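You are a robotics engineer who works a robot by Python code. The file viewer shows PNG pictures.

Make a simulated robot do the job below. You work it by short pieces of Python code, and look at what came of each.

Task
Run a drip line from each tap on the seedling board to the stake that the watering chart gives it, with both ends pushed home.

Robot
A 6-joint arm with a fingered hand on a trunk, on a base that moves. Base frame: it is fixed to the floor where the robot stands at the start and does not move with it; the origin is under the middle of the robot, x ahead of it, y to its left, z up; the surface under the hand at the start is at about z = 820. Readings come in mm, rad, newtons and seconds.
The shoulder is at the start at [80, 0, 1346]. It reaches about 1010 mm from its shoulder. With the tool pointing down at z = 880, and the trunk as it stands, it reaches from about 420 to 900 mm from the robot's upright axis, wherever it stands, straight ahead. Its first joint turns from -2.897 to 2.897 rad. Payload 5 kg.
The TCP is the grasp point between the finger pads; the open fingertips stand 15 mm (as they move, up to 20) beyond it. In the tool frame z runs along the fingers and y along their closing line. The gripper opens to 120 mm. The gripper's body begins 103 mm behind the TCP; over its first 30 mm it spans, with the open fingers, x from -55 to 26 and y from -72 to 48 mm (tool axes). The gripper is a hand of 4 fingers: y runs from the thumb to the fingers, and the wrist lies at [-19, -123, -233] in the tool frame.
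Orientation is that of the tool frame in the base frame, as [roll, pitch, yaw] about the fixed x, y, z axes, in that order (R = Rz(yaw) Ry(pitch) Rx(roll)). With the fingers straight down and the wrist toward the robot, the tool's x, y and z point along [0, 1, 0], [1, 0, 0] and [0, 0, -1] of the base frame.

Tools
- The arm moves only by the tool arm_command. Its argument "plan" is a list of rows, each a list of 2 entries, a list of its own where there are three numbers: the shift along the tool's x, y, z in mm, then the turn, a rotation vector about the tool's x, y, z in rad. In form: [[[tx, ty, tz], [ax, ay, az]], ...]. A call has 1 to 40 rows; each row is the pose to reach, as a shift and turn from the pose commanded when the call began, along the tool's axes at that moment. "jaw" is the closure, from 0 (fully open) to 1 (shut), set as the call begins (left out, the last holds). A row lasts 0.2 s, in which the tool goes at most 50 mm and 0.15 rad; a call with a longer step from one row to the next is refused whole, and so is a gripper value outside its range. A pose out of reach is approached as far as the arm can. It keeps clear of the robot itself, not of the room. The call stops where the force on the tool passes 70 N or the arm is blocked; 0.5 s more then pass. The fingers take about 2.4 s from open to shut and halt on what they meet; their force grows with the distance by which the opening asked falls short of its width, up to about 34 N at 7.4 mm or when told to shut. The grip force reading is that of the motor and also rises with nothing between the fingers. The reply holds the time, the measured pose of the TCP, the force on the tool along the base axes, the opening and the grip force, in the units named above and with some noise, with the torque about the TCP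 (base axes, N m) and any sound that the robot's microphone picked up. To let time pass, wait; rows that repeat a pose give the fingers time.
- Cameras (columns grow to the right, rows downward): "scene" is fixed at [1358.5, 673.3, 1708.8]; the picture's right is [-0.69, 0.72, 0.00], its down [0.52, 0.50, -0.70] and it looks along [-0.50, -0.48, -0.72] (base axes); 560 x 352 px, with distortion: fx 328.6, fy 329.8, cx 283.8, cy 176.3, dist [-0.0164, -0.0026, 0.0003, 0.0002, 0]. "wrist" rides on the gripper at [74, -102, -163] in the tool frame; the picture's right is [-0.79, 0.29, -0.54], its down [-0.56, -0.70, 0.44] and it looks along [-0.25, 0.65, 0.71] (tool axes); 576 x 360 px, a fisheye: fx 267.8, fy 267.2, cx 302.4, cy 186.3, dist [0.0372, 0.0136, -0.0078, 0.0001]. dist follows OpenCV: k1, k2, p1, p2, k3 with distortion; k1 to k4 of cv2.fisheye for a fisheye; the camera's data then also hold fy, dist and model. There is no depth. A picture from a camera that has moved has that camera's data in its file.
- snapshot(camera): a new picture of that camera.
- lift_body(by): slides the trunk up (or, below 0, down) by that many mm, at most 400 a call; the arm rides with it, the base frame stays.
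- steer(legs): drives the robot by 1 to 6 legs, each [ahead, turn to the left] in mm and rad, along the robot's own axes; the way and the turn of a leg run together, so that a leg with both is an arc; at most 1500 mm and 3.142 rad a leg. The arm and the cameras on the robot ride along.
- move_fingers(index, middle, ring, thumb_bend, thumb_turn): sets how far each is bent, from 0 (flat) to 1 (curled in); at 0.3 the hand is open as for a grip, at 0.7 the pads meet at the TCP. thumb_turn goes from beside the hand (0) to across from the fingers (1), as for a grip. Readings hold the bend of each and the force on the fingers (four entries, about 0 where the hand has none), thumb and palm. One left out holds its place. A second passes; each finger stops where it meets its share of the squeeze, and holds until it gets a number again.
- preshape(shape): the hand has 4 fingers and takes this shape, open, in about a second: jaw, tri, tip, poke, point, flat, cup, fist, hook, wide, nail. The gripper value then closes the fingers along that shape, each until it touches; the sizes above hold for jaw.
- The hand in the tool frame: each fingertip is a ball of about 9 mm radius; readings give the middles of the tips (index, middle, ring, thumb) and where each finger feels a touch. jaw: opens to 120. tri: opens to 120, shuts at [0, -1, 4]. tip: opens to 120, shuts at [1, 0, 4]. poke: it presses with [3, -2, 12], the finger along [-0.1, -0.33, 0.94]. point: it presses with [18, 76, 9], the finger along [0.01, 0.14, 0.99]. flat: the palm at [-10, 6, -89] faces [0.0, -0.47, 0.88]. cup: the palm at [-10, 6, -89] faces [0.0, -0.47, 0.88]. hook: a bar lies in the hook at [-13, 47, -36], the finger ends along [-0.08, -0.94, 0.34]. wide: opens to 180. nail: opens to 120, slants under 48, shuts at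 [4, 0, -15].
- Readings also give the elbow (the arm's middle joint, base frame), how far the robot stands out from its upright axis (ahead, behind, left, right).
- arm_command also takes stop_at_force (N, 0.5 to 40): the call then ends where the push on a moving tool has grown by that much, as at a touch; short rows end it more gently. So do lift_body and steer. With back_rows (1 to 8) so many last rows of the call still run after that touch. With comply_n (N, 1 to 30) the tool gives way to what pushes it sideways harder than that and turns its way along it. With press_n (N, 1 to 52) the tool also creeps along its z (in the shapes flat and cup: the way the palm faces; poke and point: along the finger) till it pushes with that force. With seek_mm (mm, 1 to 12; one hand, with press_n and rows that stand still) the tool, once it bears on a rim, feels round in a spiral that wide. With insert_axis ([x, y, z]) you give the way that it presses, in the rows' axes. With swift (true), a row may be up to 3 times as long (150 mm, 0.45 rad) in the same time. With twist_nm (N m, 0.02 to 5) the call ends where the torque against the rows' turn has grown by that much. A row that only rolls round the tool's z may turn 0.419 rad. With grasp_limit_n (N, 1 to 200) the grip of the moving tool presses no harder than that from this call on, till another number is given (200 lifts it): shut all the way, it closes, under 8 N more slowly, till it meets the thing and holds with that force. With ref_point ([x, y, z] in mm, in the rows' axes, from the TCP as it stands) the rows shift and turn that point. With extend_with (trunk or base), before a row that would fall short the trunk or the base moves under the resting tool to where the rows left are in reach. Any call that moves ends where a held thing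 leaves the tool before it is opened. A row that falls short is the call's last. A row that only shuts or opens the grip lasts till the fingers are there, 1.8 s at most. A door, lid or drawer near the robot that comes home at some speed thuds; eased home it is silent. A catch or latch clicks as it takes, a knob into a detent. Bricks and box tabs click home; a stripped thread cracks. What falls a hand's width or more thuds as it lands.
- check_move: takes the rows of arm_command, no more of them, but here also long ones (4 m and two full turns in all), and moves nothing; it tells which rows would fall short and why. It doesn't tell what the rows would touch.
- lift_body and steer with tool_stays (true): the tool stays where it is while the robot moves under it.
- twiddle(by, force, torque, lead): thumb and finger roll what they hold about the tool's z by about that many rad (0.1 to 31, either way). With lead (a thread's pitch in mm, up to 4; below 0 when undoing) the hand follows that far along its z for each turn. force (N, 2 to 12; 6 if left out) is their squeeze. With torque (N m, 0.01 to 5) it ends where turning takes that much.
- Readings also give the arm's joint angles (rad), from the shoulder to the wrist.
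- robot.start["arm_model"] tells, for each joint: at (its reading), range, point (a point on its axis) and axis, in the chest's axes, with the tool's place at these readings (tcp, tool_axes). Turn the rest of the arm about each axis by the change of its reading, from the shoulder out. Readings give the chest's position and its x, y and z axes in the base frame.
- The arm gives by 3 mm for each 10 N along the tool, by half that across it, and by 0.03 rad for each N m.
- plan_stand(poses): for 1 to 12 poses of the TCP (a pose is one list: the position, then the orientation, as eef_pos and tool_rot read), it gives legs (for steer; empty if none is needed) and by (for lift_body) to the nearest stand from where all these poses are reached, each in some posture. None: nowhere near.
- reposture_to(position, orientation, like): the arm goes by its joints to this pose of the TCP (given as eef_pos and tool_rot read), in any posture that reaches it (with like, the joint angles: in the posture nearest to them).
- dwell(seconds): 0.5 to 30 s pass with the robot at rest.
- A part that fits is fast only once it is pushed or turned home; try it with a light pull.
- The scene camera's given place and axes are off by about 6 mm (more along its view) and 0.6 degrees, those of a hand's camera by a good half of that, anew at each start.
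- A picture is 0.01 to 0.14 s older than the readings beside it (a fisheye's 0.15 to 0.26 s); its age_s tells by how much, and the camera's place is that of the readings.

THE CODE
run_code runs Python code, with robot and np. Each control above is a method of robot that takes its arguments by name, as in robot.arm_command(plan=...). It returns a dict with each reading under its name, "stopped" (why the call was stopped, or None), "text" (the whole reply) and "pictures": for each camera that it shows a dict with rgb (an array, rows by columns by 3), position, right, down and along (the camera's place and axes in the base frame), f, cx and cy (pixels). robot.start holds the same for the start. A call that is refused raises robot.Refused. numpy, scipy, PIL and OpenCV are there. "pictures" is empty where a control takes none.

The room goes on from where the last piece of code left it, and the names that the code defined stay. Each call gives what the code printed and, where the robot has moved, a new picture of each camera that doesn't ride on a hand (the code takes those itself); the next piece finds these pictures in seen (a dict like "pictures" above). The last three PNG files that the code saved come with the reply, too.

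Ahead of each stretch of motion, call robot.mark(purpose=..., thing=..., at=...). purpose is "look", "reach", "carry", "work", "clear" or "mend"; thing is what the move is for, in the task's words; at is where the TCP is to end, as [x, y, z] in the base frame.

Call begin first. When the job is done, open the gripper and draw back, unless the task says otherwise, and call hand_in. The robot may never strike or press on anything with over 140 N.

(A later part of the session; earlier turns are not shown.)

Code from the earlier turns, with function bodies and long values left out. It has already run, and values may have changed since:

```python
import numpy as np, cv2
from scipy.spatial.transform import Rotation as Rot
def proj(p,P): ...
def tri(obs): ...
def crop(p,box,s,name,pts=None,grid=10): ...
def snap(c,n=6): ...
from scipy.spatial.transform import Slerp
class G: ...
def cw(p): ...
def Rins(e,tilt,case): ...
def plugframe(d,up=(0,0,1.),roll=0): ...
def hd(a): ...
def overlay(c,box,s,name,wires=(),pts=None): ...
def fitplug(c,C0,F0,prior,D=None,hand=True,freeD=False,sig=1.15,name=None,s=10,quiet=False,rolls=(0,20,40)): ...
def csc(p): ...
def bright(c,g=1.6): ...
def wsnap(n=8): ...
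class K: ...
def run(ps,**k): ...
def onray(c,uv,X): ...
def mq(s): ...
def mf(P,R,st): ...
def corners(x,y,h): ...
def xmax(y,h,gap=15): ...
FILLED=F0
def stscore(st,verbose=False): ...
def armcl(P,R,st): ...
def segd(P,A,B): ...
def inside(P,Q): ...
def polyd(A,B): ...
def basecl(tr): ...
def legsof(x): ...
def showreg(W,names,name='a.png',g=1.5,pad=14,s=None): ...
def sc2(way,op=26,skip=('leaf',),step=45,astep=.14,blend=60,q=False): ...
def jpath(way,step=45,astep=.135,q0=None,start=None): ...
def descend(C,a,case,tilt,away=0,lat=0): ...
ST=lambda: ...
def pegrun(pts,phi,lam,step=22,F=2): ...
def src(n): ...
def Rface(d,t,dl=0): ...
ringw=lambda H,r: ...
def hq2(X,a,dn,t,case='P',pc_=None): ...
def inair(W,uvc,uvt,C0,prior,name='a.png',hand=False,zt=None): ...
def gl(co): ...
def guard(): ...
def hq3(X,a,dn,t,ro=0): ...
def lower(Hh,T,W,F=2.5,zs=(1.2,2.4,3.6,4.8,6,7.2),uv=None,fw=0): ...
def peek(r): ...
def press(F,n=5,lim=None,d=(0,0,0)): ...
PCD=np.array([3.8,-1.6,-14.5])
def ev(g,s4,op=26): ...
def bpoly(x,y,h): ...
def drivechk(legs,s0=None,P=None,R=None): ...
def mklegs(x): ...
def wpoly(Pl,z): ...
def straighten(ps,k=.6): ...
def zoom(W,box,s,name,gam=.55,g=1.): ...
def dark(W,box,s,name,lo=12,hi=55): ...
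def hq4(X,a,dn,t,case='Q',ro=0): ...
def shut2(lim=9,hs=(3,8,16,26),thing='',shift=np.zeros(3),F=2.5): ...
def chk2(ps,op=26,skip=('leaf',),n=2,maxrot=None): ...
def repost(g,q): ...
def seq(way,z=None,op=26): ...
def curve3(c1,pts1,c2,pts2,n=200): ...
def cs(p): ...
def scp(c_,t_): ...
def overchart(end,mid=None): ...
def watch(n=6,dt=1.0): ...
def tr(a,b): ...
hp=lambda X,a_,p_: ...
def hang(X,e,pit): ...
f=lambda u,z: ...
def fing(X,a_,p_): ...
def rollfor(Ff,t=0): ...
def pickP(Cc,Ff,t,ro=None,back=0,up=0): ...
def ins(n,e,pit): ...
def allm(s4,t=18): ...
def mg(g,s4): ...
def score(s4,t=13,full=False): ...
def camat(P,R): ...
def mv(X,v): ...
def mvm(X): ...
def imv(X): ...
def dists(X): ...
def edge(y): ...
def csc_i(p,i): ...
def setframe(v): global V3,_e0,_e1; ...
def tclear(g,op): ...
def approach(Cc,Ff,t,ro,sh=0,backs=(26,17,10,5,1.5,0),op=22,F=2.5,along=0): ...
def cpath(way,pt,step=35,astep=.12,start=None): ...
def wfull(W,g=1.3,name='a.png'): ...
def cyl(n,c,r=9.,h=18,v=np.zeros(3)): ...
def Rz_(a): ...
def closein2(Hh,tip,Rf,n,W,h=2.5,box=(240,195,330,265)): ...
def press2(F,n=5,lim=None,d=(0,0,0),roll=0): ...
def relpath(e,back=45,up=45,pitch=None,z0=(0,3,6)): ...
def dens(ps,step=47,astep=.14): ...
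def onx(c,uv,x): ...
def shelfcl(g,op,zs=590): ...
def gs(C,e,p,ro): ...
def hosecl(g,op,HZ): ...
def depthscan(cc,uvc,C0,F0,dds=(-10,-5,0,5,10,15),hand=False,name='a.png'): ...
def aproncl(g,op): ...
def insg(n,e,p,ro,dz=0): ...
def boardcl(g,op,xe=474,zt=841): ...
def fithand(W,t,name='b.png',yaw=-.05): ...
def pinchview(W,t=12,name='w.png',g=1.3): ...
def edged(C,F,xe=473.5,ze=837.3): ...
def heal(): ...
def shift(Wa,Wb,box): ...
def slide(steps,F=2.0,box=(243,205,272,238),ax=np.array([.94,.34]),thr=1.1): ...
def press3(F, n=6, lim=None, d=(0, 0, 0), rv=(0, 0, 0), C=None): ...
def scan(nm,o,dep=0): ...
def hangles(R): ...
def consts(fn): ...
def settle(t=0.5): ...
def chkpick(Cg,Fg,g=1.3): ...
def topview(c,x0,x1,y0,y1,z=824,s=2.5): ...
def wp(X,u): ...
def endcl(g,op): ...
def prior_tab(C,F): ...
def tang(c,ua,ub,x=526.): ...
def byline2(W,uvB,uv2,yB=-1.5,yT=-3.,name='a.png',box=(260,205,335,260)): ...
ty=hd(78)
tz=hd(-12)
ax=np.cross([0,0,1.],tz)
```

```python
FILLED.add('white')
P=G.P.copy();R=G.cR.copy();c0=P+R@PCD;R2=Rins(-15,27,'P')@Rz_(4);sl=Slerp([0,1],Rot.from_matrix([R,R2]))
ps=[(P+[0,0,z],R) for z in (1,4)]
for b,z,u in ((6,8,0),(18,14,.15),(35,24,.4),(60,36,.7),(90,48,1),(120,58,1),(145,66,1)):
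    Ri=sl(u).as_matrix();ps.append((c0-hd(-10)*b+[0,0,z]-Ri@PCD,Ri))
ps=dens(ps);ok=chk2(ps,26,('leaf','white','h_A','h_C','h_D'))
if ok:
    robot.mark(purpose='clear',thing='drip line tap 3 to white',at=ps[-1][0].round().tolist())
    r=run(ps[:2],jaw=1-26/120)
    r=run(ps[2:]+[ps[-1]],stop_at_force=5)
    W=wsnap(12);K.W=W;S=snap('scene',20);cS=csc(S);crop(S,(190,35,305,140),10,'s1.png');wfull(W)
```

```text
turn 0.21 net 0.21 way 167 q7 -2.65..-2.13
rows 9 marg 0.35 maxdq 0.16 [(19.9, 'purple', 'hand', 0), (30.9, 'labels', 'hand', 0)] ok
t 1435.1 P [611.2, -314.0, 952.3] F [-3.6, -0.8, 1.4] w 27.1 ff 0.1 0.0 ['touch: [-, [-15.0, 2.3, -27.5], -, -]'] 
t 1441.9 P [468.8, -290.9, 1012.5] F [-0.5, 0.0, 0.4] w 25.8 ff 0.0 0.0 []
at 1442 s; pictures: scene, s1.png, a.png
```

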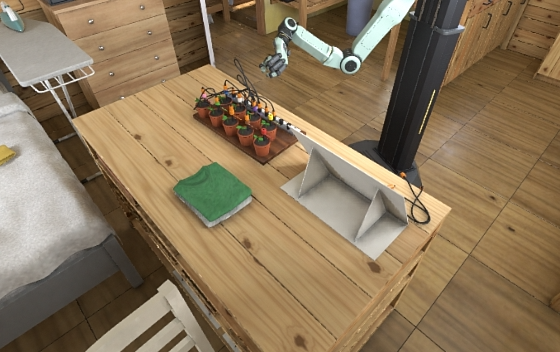

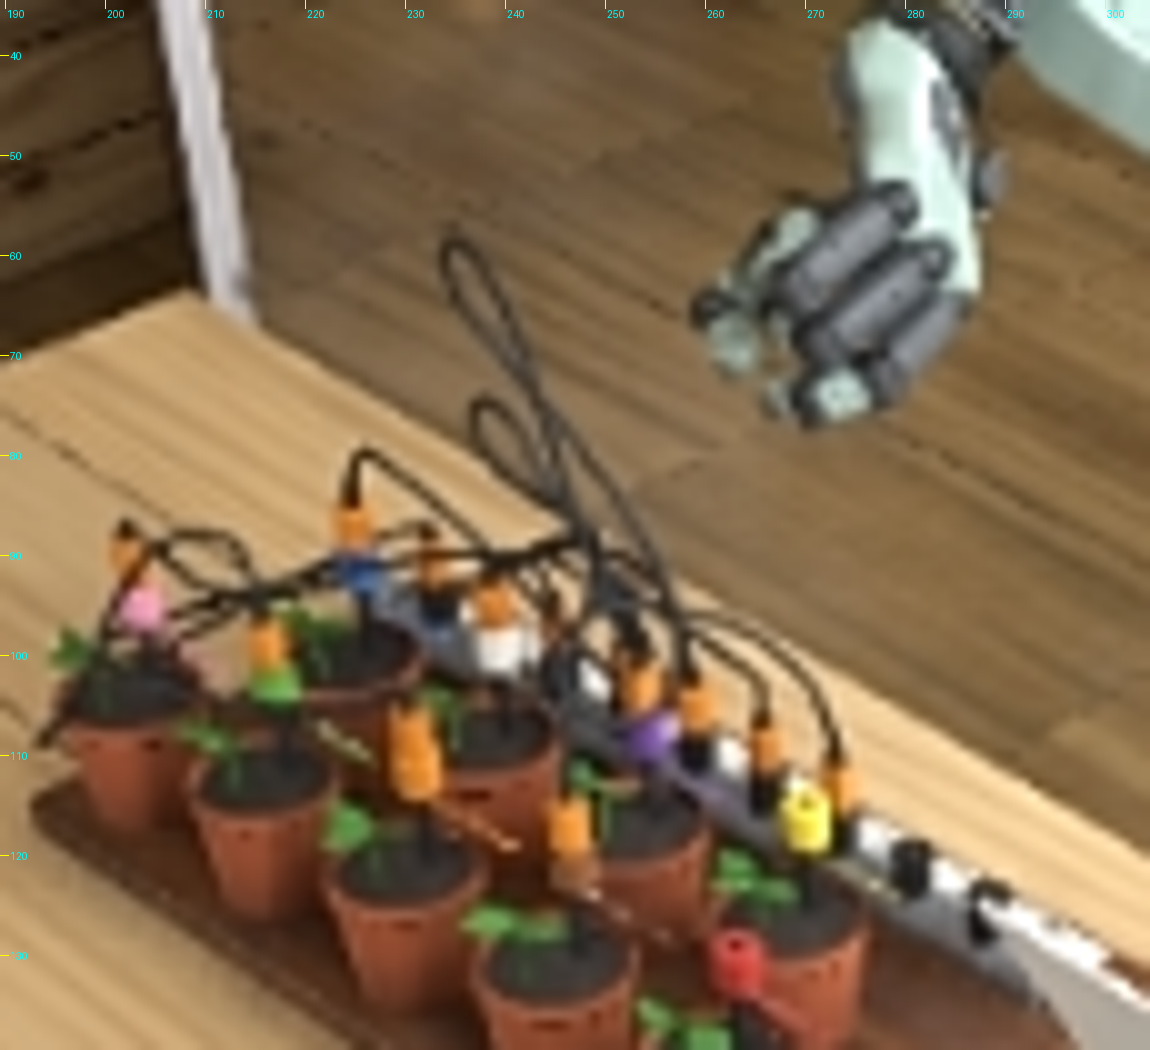

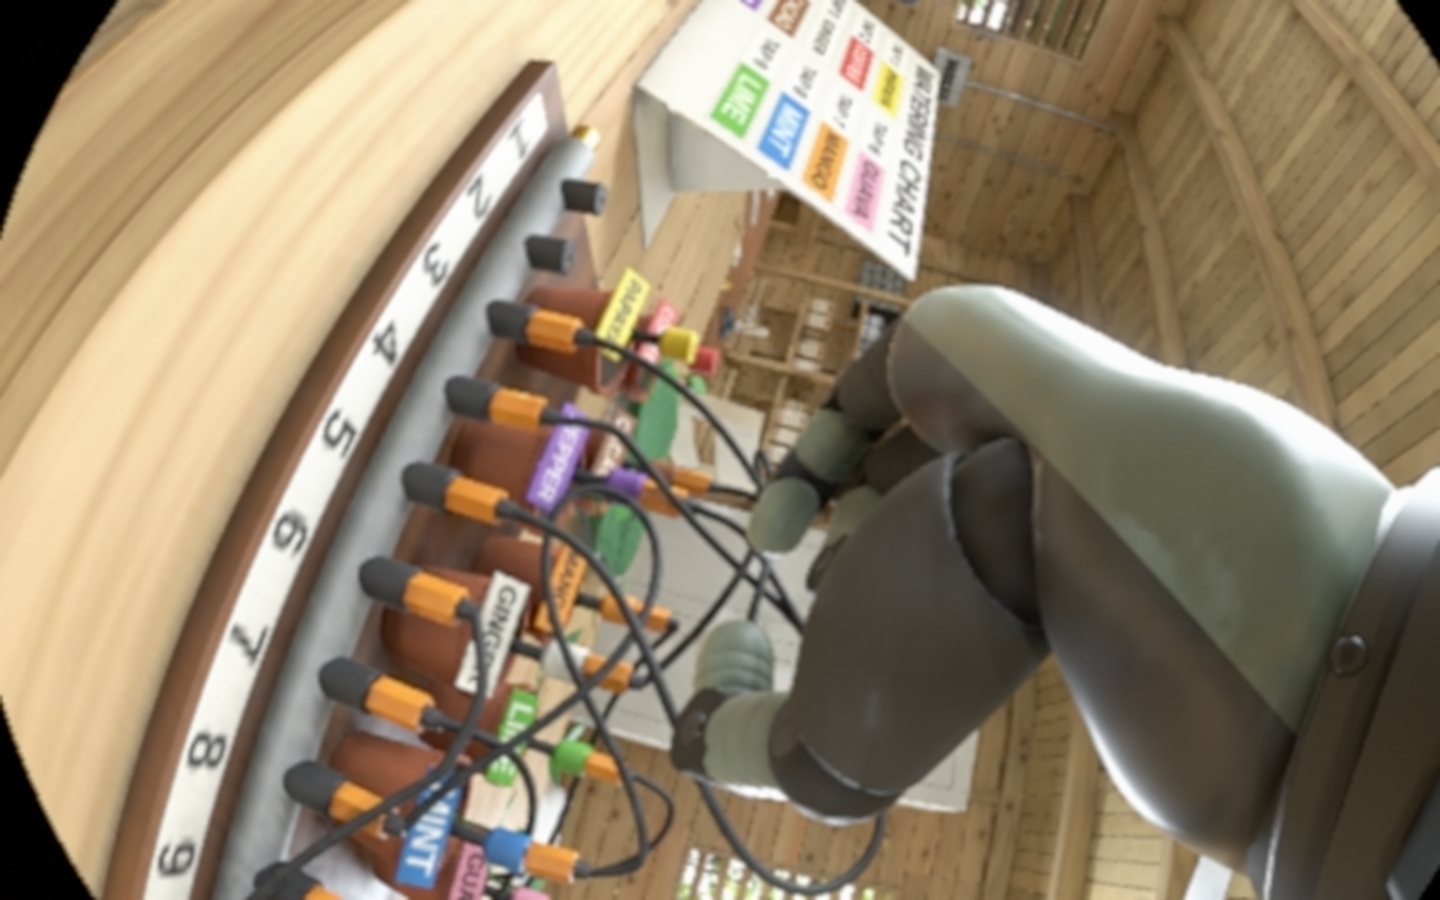

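```python
crop(S,(380,160,450,230),14,'s1.png')
XI=np.array([408,480,800.]);print(proj(cS,XI),edge(480))
for e in (-15,0,15,30,45):
    for p in (10,25):
        g=gs(XI,e,p,0);print(e,p,seq([gs(XI-45*hd(e),e,p,0),g],op=22),tclear(g,22))
```

```text
[420.5  188.67] 422.7228981544771
-15 10 [(0.47, -0.7, 0.1, 217), (0.56, -0.6, 0.1, 173)] (np.float64(-0.5), [3.0, 19.0, -14.0, 9.0])
-15 25 [(0.52, -0.7, -0.3, 217), (0.61, -0.6, -0.4, 173)] (np.float64(-0.7), [3.0, 19.0, -14.0, 9.0])
0 10 [(0.55, -0.3, -0.2, 222), (0.64, -0.2, -0.2, 177)] (np.float64(2.9), [3.0, -19.0, -14.0, 9.0])
0 25 [(0.58, -0.5, -0.9, 221), (0.67, -0.4, -1.0, 177)] (np.float64(2.8), [3.0, -19.0, -14.0, 9.0])
15 10 [(0.5, -0.2, -2.5, 214), (0.28, -0.2, -2.7, 171)] (np.float64(-2.6), [2.0, -43.0, -23.0, 11.0])
15 25 [(0.55, -0.5, -1.8, 213), (0.63, -0.5, -1.9, 170)] (np.float64(-3.7), [2.0, -43.0, -23.0, 11.0])
30 10 [(0.08, -0.6, -2.9, 198), (0.02, -0.6, -3.0, 161)] (np.float64(-13.3), [2.0, -43.0, -23.0, 11.0])
30 25 [(0.52, -0.8, -2.3, 197), (0.62, -0.8, -2.4, 159)] (np.float64(-14.3), [2.0, -43.0, -23.0, 11.0])
45 10 [(-0.04, -1.0, -3.0, 181), (-0.1, -1.0, -3.1, 151)] (np.float64(-22.9), [2.0, -43.0, -23.0, 11.0])
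45 25 [(0.4, -1.1, -2.6, 180), (0.35, -1.0, -2.6, 150)] (np.float64(-23.7), [2.0, -43.0, -23.0, 11.0])
at 1442 s; pictures: s1.png
```

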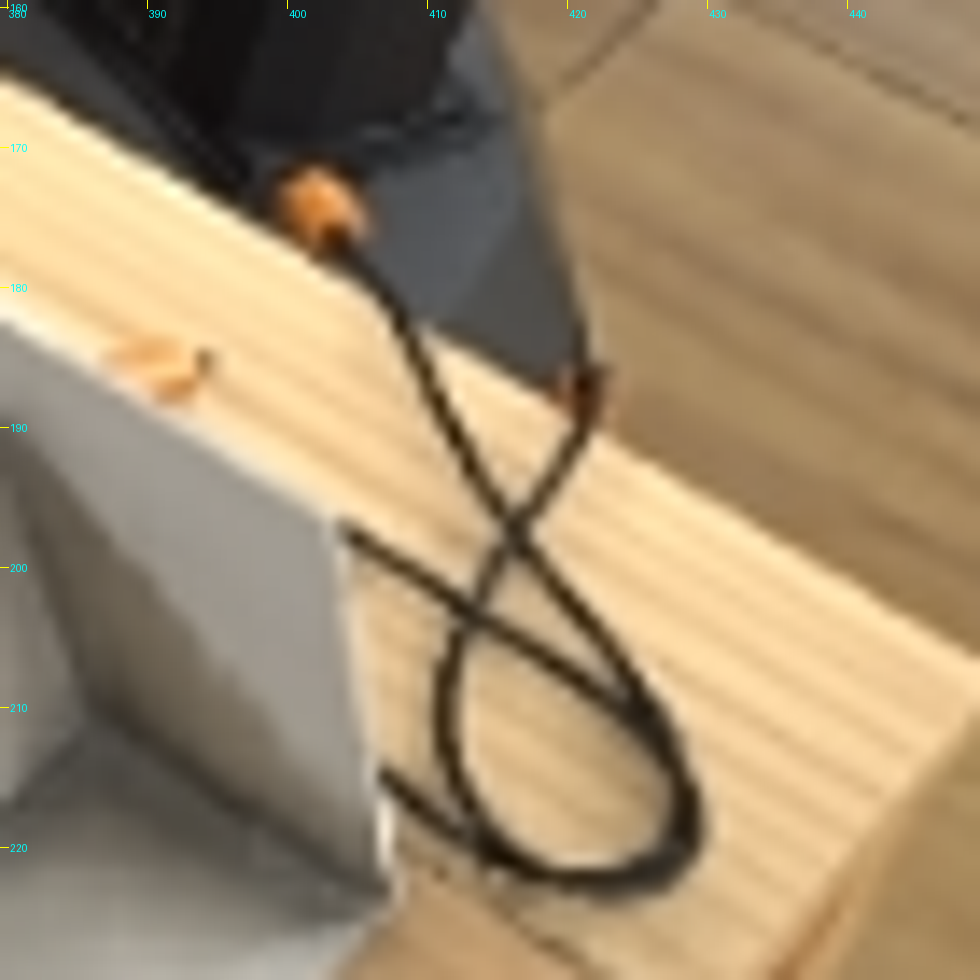

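```python
way=[gs([440,-100,1000],-22,28,0),gs([400,200,950],-15,28,0),gs([345,420,862],-3,27,0)]
print(seq(way))
ps=jpath(way,step=46);ok=chk2(ps,22)
if ok:
    robot.mark(purpose='reach',thing='drip line for tap 2',at=gs(XI,0,22,0)[0].round().tolist())
    r=run(ps+[ps[-1]]*2,jaw=1-22/120);Wa=wsnap(12);wfull(Wa);ca=cw(Wa);u=proj(ca,XI);print(u);crop(bright(Wa,1.3),(u[0]-45,u[1]-35,u[0]+55,u[1]+35),10,'w.png')
```

```text
[(0.37, -1.4, -1.8, 127), (0.23, -1.0, -1.4, 211), (0.48, -0.7, -1.0, 241)]
turn 0.58 net 0.25 way 757 q7 -2.09..-0.99
rows 19 marg 0.21 maxdq 0.14 [(62.3, 'h_A', 'hand', 0), (94.6, 'table', 'hand', 18)] ok
t 1446.3 P [362.6, 423.7, 858.1] F [-0.2, 0.0, -0.2] w 22.0 ff 0.0 0.0 ['mean force: [-0.22, 0.63, -0.42]'] 
[255.25 198.32]
at 1446 s; pictures: scene, a.png, w.png
```

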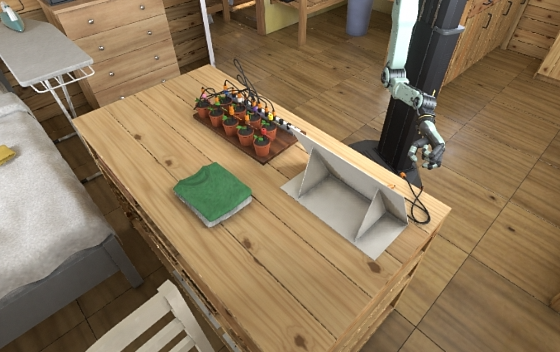

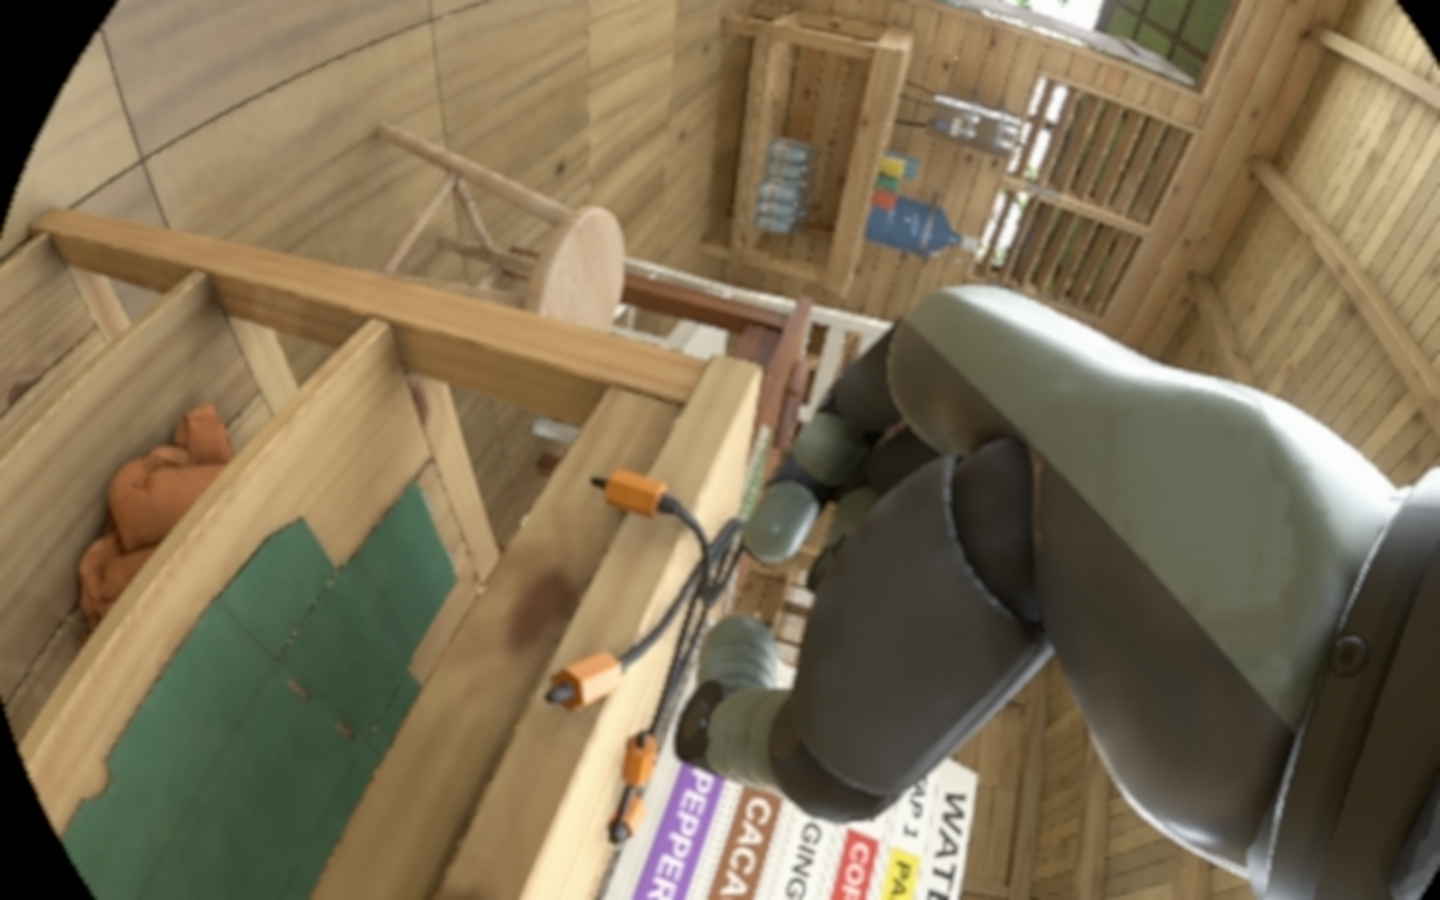

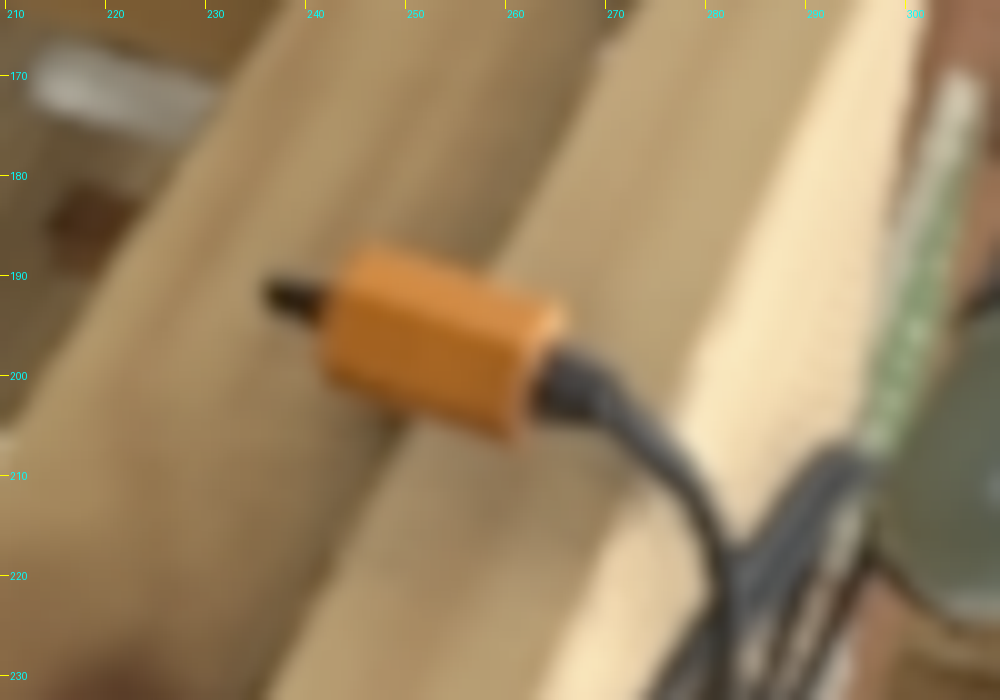

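```python
o=tri([(cS,np.array([421.0,188.7])),(ca,np.array([253.3,196.6]))]);print(o);X=o[0]
def fitv(W,X,d0,sd=2.5,name='a.png',hand=False,Xp=None):
    Xp=X if Xp is None else Xp
    C,F,k=fitplug(cw(W),X,plugframe(d0,up=(1.,0,0) if abs(d0[2])>.8 else (0,0,1.)),lambda C,F:(C-Xp)/sd,name=name,quiet=True,sig=1.25,rolls=(0,20,40),s=9,hand=hand)
    d=F[:,0];print('cost %.3f'%k,C.round(1),'d',d.round(2));return C,F
C1,F1=fitv(Wa,X,np.array([0,0,-1.]))
print('H2',tri([(cS,np.array([402.4,174.4])),(ca,np.array([234.5,272.]))]))
E=np.array([[[edge(y)+dx,y,820.5],[edge(y+15)+dx,y+15,820.5]] for y in range(330,600,30) for dx in(0,)])
overlay(ca,(200,140,320,330),6,'w.png',[E]);
```

```text
(array([405.52, 480.51, 798.18]), [array([-0.21,  0.  ]), array([ 0.42, -0.58])])
cost 0.038 [407.  480.  798.6] d [ 0.    0.02 -1.  ]
H2 (array([401.63, 397.29, 814.65]), [array([0.14, 0.04]), array([-0.22,  0.58])])
at 1446 s; pictures: a.png, w.png
```

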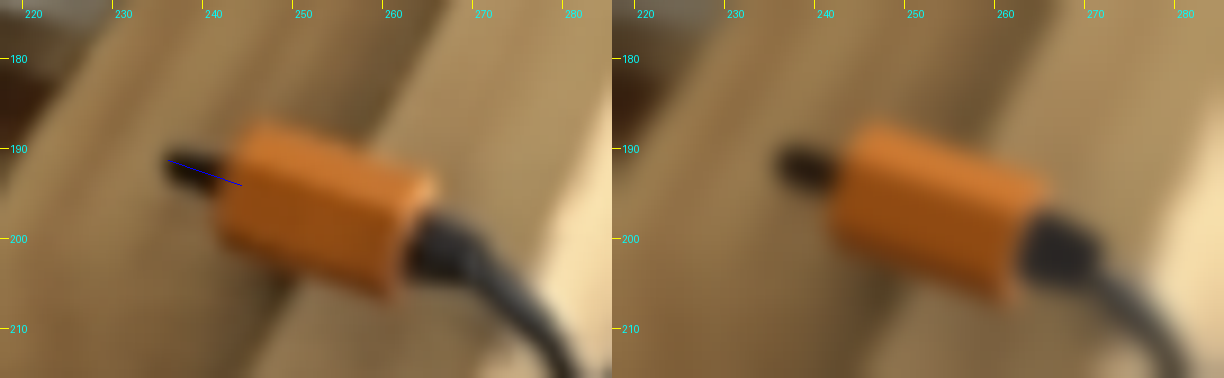

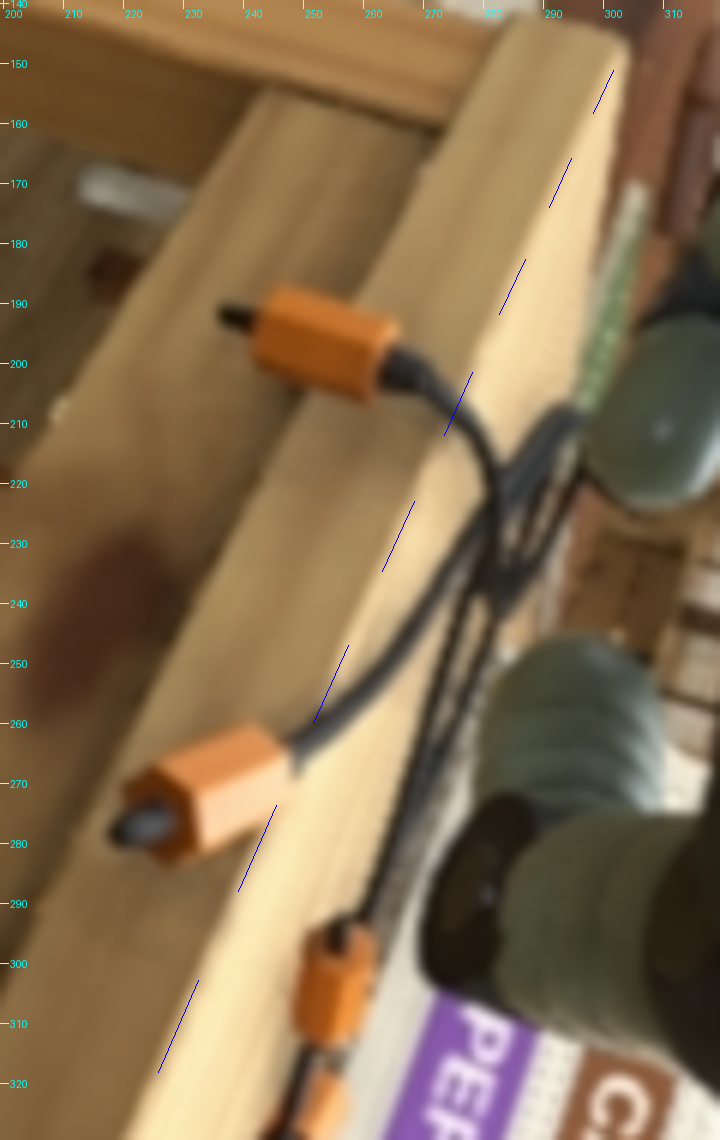

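```python
fn=[np.degrees(np.arctan2(*(F1@[0,np.cos(a),np.sin(a)])[[1,0]]))-90 for a in np.radians(30+60*np.arange(6))];print(np.round(fn))
eI=float(np.clip(min(fn,key=lambda x:abs(((x+3+180)%360)-180)),-8,4)) if True else 0
eI=float(np.clip(min([((x+180)%360)-180 for x in fn],key=lambda x:abs(x+3)),-7,3));print(eI)
Cg=np.array([406.5,480.2,798.4]);PG2=np.array([5.3,-1.2,-16.0])
def gI(C,back=0,p=17): R=Rins(eI,p,'P');return (C-R@PG2-back*hd(eI),R)
HH=np.array([[388,383,809],[395,390,812],[402,397,815],[409,404,818],[423,420,823]],float)
print(tclear(gI(Cg),22),hosecl(gI(Cg),22,HH)-6,seq([gI(Cg,30),gI(Cg)],op=22))
ps=jpath([gI(Cg+[0,-8,14],42,22),gI(Cg,28)],step=35);ok=chk2(ps,22);print([hosecl(g,22,HH)-6 for g in ps])
if ok:
    r=run(ps+[ps[-1]]*2);Wb=wsnap(12);cb=cw(Wb);u=proj(cb,Cg);print(u)
    C2,F2=fitv(Wb,Cg,np.array([0,0,-1.]),hand=True)
    print(tri([(ca,proj(ca,C1)),(cb,proj(cb,C2))]),tri([(cS,np.array([421.0,188.7])),(cb,proj(cb,C2))]))
```

```text
[ -49. -109. -169. -229.   71.   11.]
3.0
(np.float64(1.5), [3.0, -19.0, -14.0, 9.0]) 14.100000000000001 [(0.58, -0.3, -0.9, 205), (0.65, -0.2, -1.0, 175)]
turn 0.23 net 0.20 way 93 q7 -1.06..-0.90
rows 5 marg 0.49 maxdq 0.12 [(44.9, 'table', 'hand', 4), (203.7, 'chart', 'hand', 4)] ok
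[47.5, 34.2, 31.4, 30.299999999999997, 30.1]
t 1447.8 P [398.4, 483.5, 798.4] F [0.7, 0.5, 0.0] w 22.0 ff 0.0 0.0 ['mean force: [0.33, 0.36, -0.24]'] 
[292.8  250.94]
cost 0.194 [411.6 482.1 797.2] d [ 0.02 -0.07 -1.  ]
(array([411.38, 482.36, 797.23]), [array([-0.15,  0.31]), array([ 0.23, -0.39])]) (array([405.05, 479.84, 797.11]), [array([-0.4 ,  0.04]), array([ 1.27, -1.35])])
at 1448 s; pictures: scene, a.png
```

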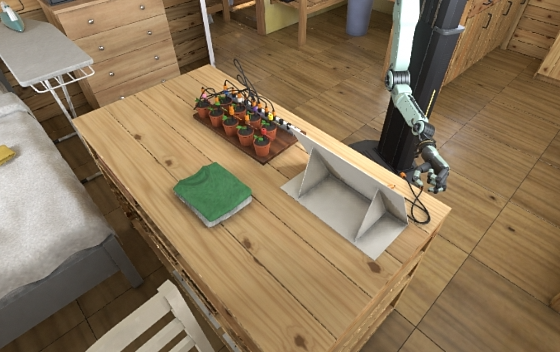

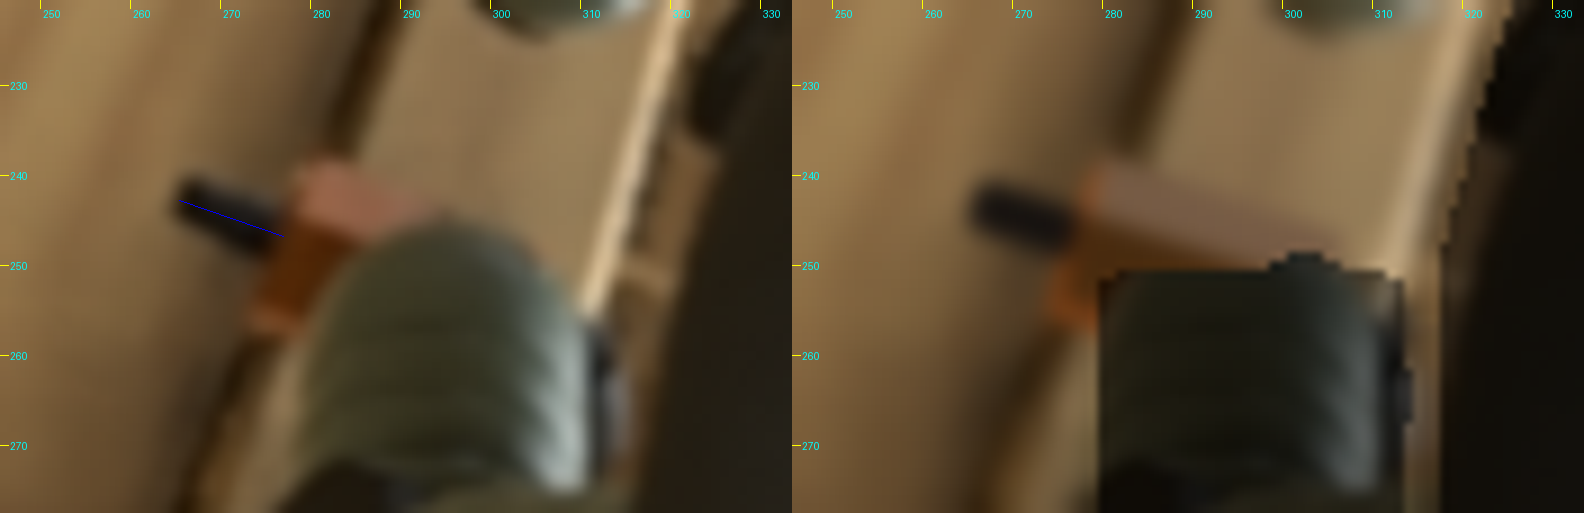

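```python
o=tri([(ca,np.array([235.8,191.1])),(cb,np.array([264.8,242.4]))]);print(o)
Ct=o[0]+[0,0,20.6];Cs=np.array([405.3,480.,797.5]);Cg=onray(cb,proj(cb,Ct),(Ct*.6+Cs*.4));print(Ct,Cg,tclear(gI(Cg),20))
off=(G.cP-Wb['P'])*.5
ps=[(gI(Cg,b)[0]+off,gI(Cg,b)[1]) for b in (20,13,7,3,0.5,0.5)]
r=run(ps,jaw=1-21/120,stop_at_force=2.5);W=chkpick(Cg,F1,1.6)
```

```text
(array([410.14, 481.01, 776.37]), [array([-0.54,  0.98]), array([ 0.84, -1.28])])
[410.14 481.01 796.97] [408.53 480.09 796.82] (np.float64(-0.4), [3.0, -18.0, -14.0, 9.0])
t 1449.5 P [425.7, 483.9, 797.5] F [-1.0, 0.4, -0.3] w 22.0 ff 0.0 0.0 [] 
P [427.  483.7 796.9] cP [423.  480.6 797.7] pred C tool [  5.6  -2.8 -17.8] [302.  234.2]
at 1450 s; pictures: scene, w.png
```

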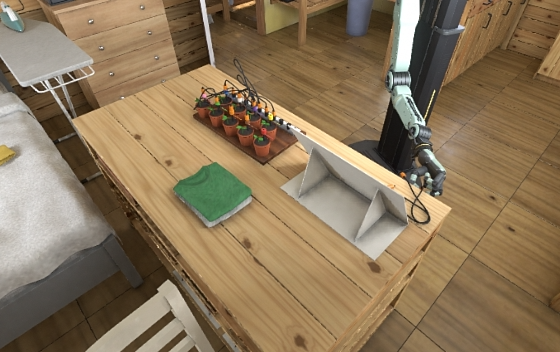

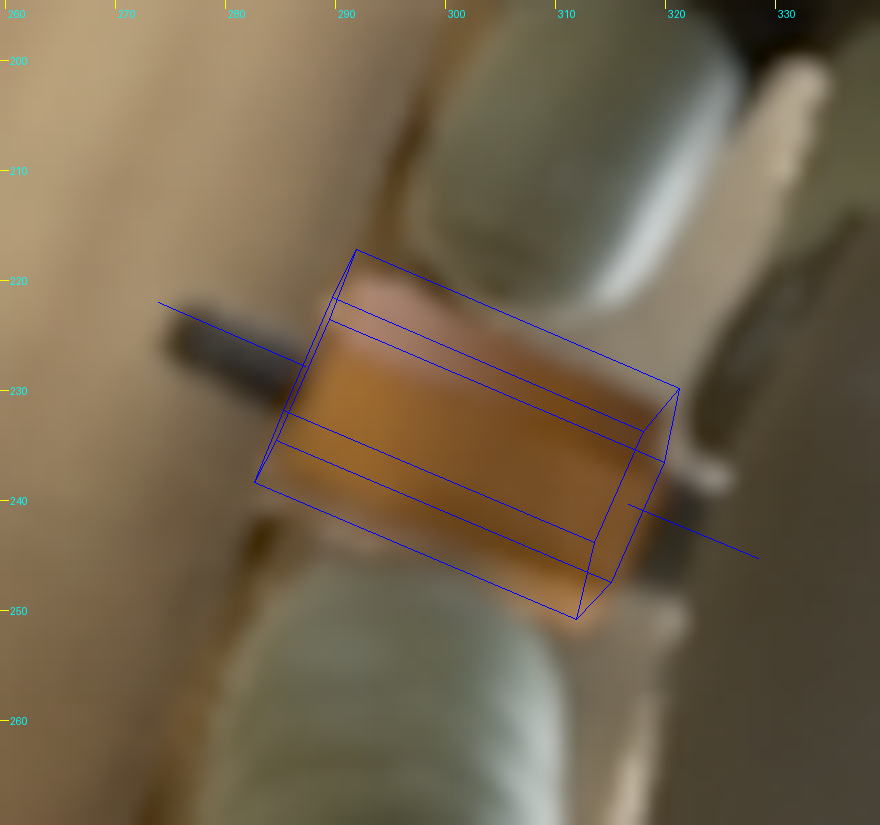

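```python
P=G.cP.copy();R=G.cR.copy();Pn=P+R@np.array([-1.2,-1.5,-0.3])
r=run([(Pn,R)]*4,jaw=1.0,grasp_limit_n=14)
W=wsnap(12);K.W=W;pinchview(W,17,g=1.6);print(G.r['fingertips'])
```

```text
resync [ 2.9  5.2 -3.4]
t 1450.8 P [426.0, 484.3, 795.5] F [0.9, -0.7, -1.0] w 10.7 ff 10.3 10.1 ['mean force: [0.33, -0.26, 0.02]', 'touch: [[5.6, 4.6, -17.0], -, -, [2.3, -8.2, -19.0]]'] 
[[4.9, 10.8, -16.0], [-11.8, -4.3, -61.6], [-33.3, -8.4, -70.1], [1.7, -15.4, -18.2]]
at 1451 s; pictures: scene, w.png
```

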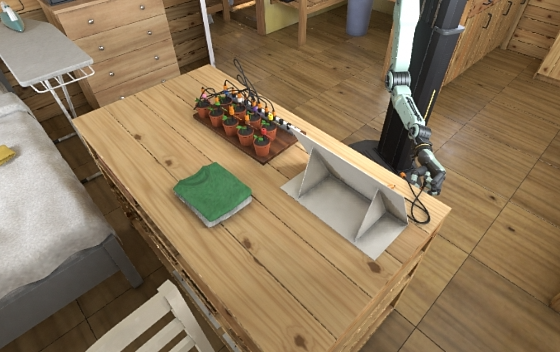

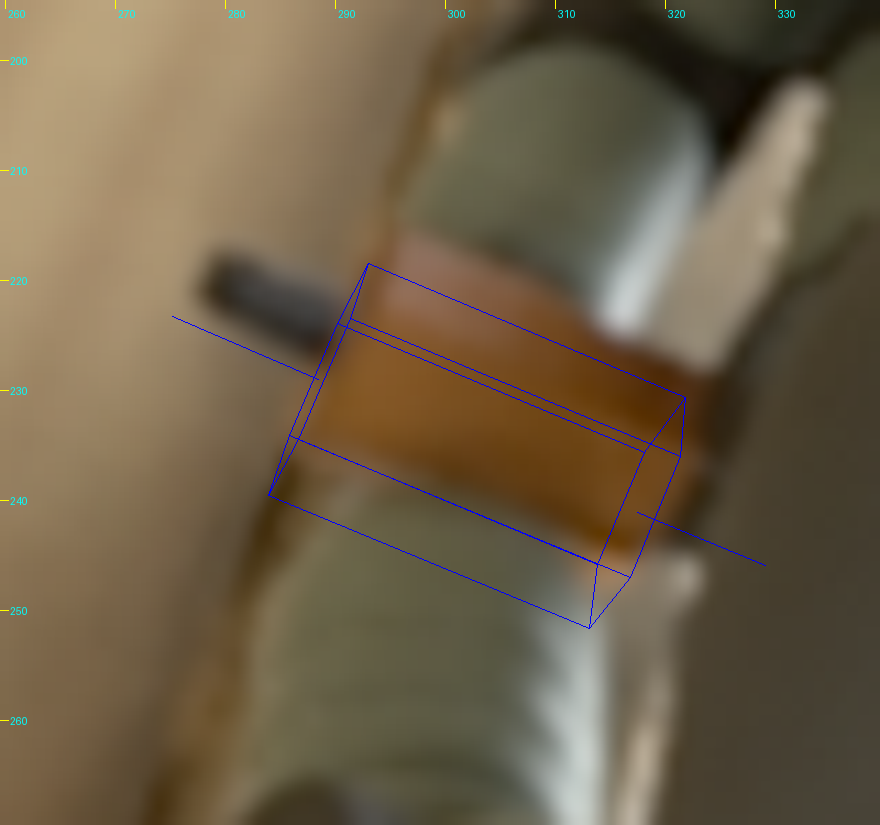

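```python
P=G.cP.copy();R=G.cR.copy();Pn=P-hd(eI)*3.8+[0,0,1.8]
r=run([(P,R),(Pn,R),(Pn,R),(Pn,R)],jaw=1-17/120)
W=wsnap(12);K.W=W;pinchview(W,17,g=1.6);print(G.r['fingertips'],W['P'])
```

```text
t 1452.5 P [422.5, 483.8, 798.7] F [0.3, -0.4, 0.0] w 17.5 ff 0.0 0.1 ['mean force: [-0.15, -0.42, 0.38]'] 
[[4.2, 17.5, -14.5], [-11.0, -3.8, -56.5], [-33.3, -8.8, -66.3], [2.9, -19.0, -17.1]] [422.89 482.73 797.81]
at 1453 s; pictures: scene, w.png
```

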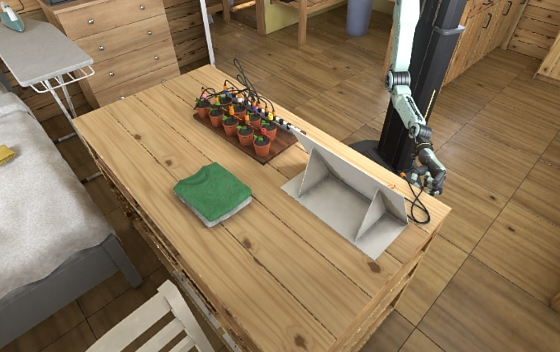

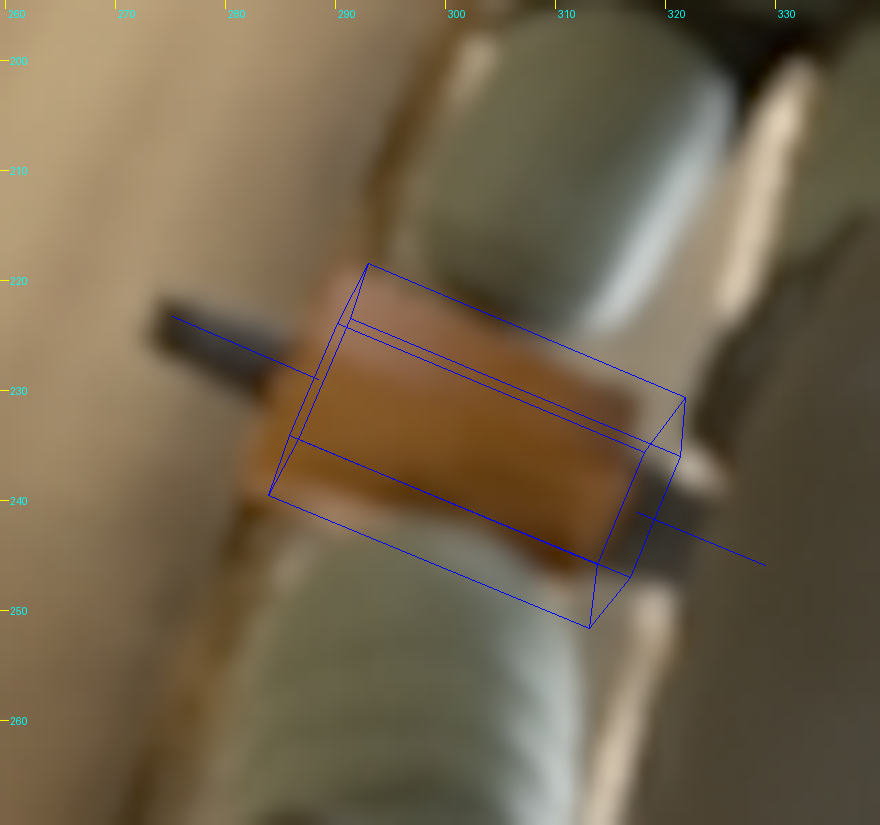

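```python
r=run([(G.cP.copy(),G.cR.copy())]*3,jaw=1.0,grasp_limit_n=14)
W=wsnap(12);K.W=W;pinchview(W,17,g=1.6);print(G.r['fingertips'])
```

```text
t 1454.1 P [422.7, 483.8, 799.0] F [0.0, 0.0, 0.2] w 9.0 ff 11.4 11.3 ['mean force: [0.06, -0.09, -0.25]', 'touch: [[5.5, 6.8, -16.3], -, -, [3.2, -8.5, -16.1]]'] 
[[4.2, 12.2, -15.0], [-10.4, -3.9, -67.0], [-33.5, -7.7, -75.0], [2.1, -14.4, -17.5]]
at 1454 s; pictures: scene, w.png
```

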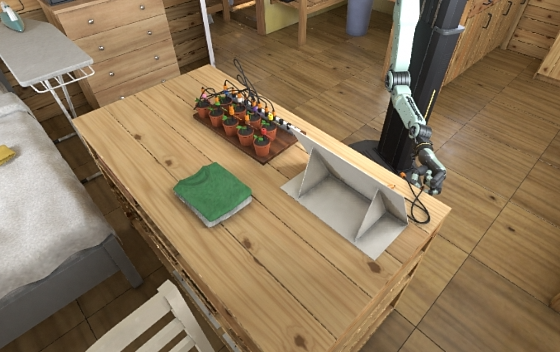

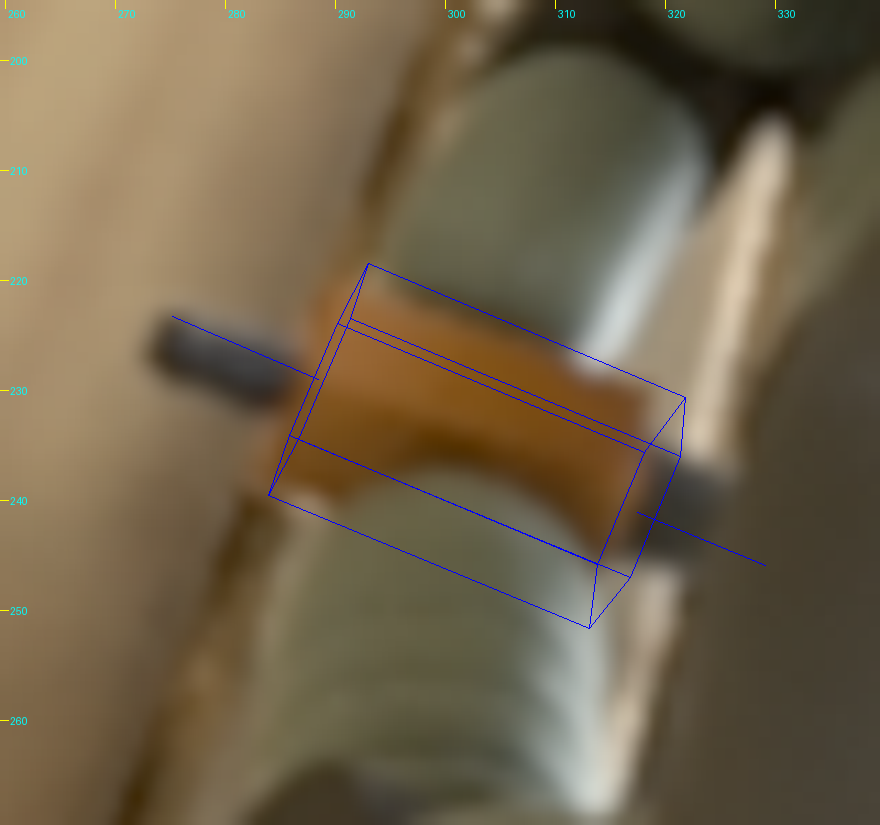

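```python
way=[gs([402,480,850],0,19,0),gs([425,470,930],-8,22,0),gs([455,420,1030],-15,24,0)]
print(seq(way,op=10))
ps=cpath(way,PCD,step=35);ok=chk2(ps,10,('leaf','table'));print([tclear(g,10)[0] for g in ps[:4]])
if ok:
    robot.mark(purpose='carry',thing='drip line to tap 2',at=insg('t2',-35,20,4)[0].round().tolist())
    r=run(ps+[ps[-1]])
    W=wsnap(8);K.W=W;pinchview(W,22);S=snap('scene',14);crop(S,(340,90,470,240),7,'s1.png');wfull(W)
```

```text
[(0.64, -0.5, -1.0, 185), (0.69, -0.8, -0.9, 193), (0.68, -1.1, -1.0, 212)]
turn 0.34 net 0.34 way 252 q7 -1.01..-0.93
rows 10 marg 0.63 maxdq 0.12 [(179.7, 'chart', 'hand', 0), (420.3, 'board', 'arm', 0)] ok
[np.float64(6.0), np.float64(19.8), np.float64(44.6), np.float64(71.1)]
t 1456.5 P [470.2, 415.4, 1028.6] F [0.3, -0.2, -0.2] w 9.0 ff 11.3 11.2 ['touch: [[5.4, 5.8, -16.2], -, -, [2.8, -7.6, -15.2]]']
at 1457 s; pictures: scene, w.png, s1.png, a.png
```

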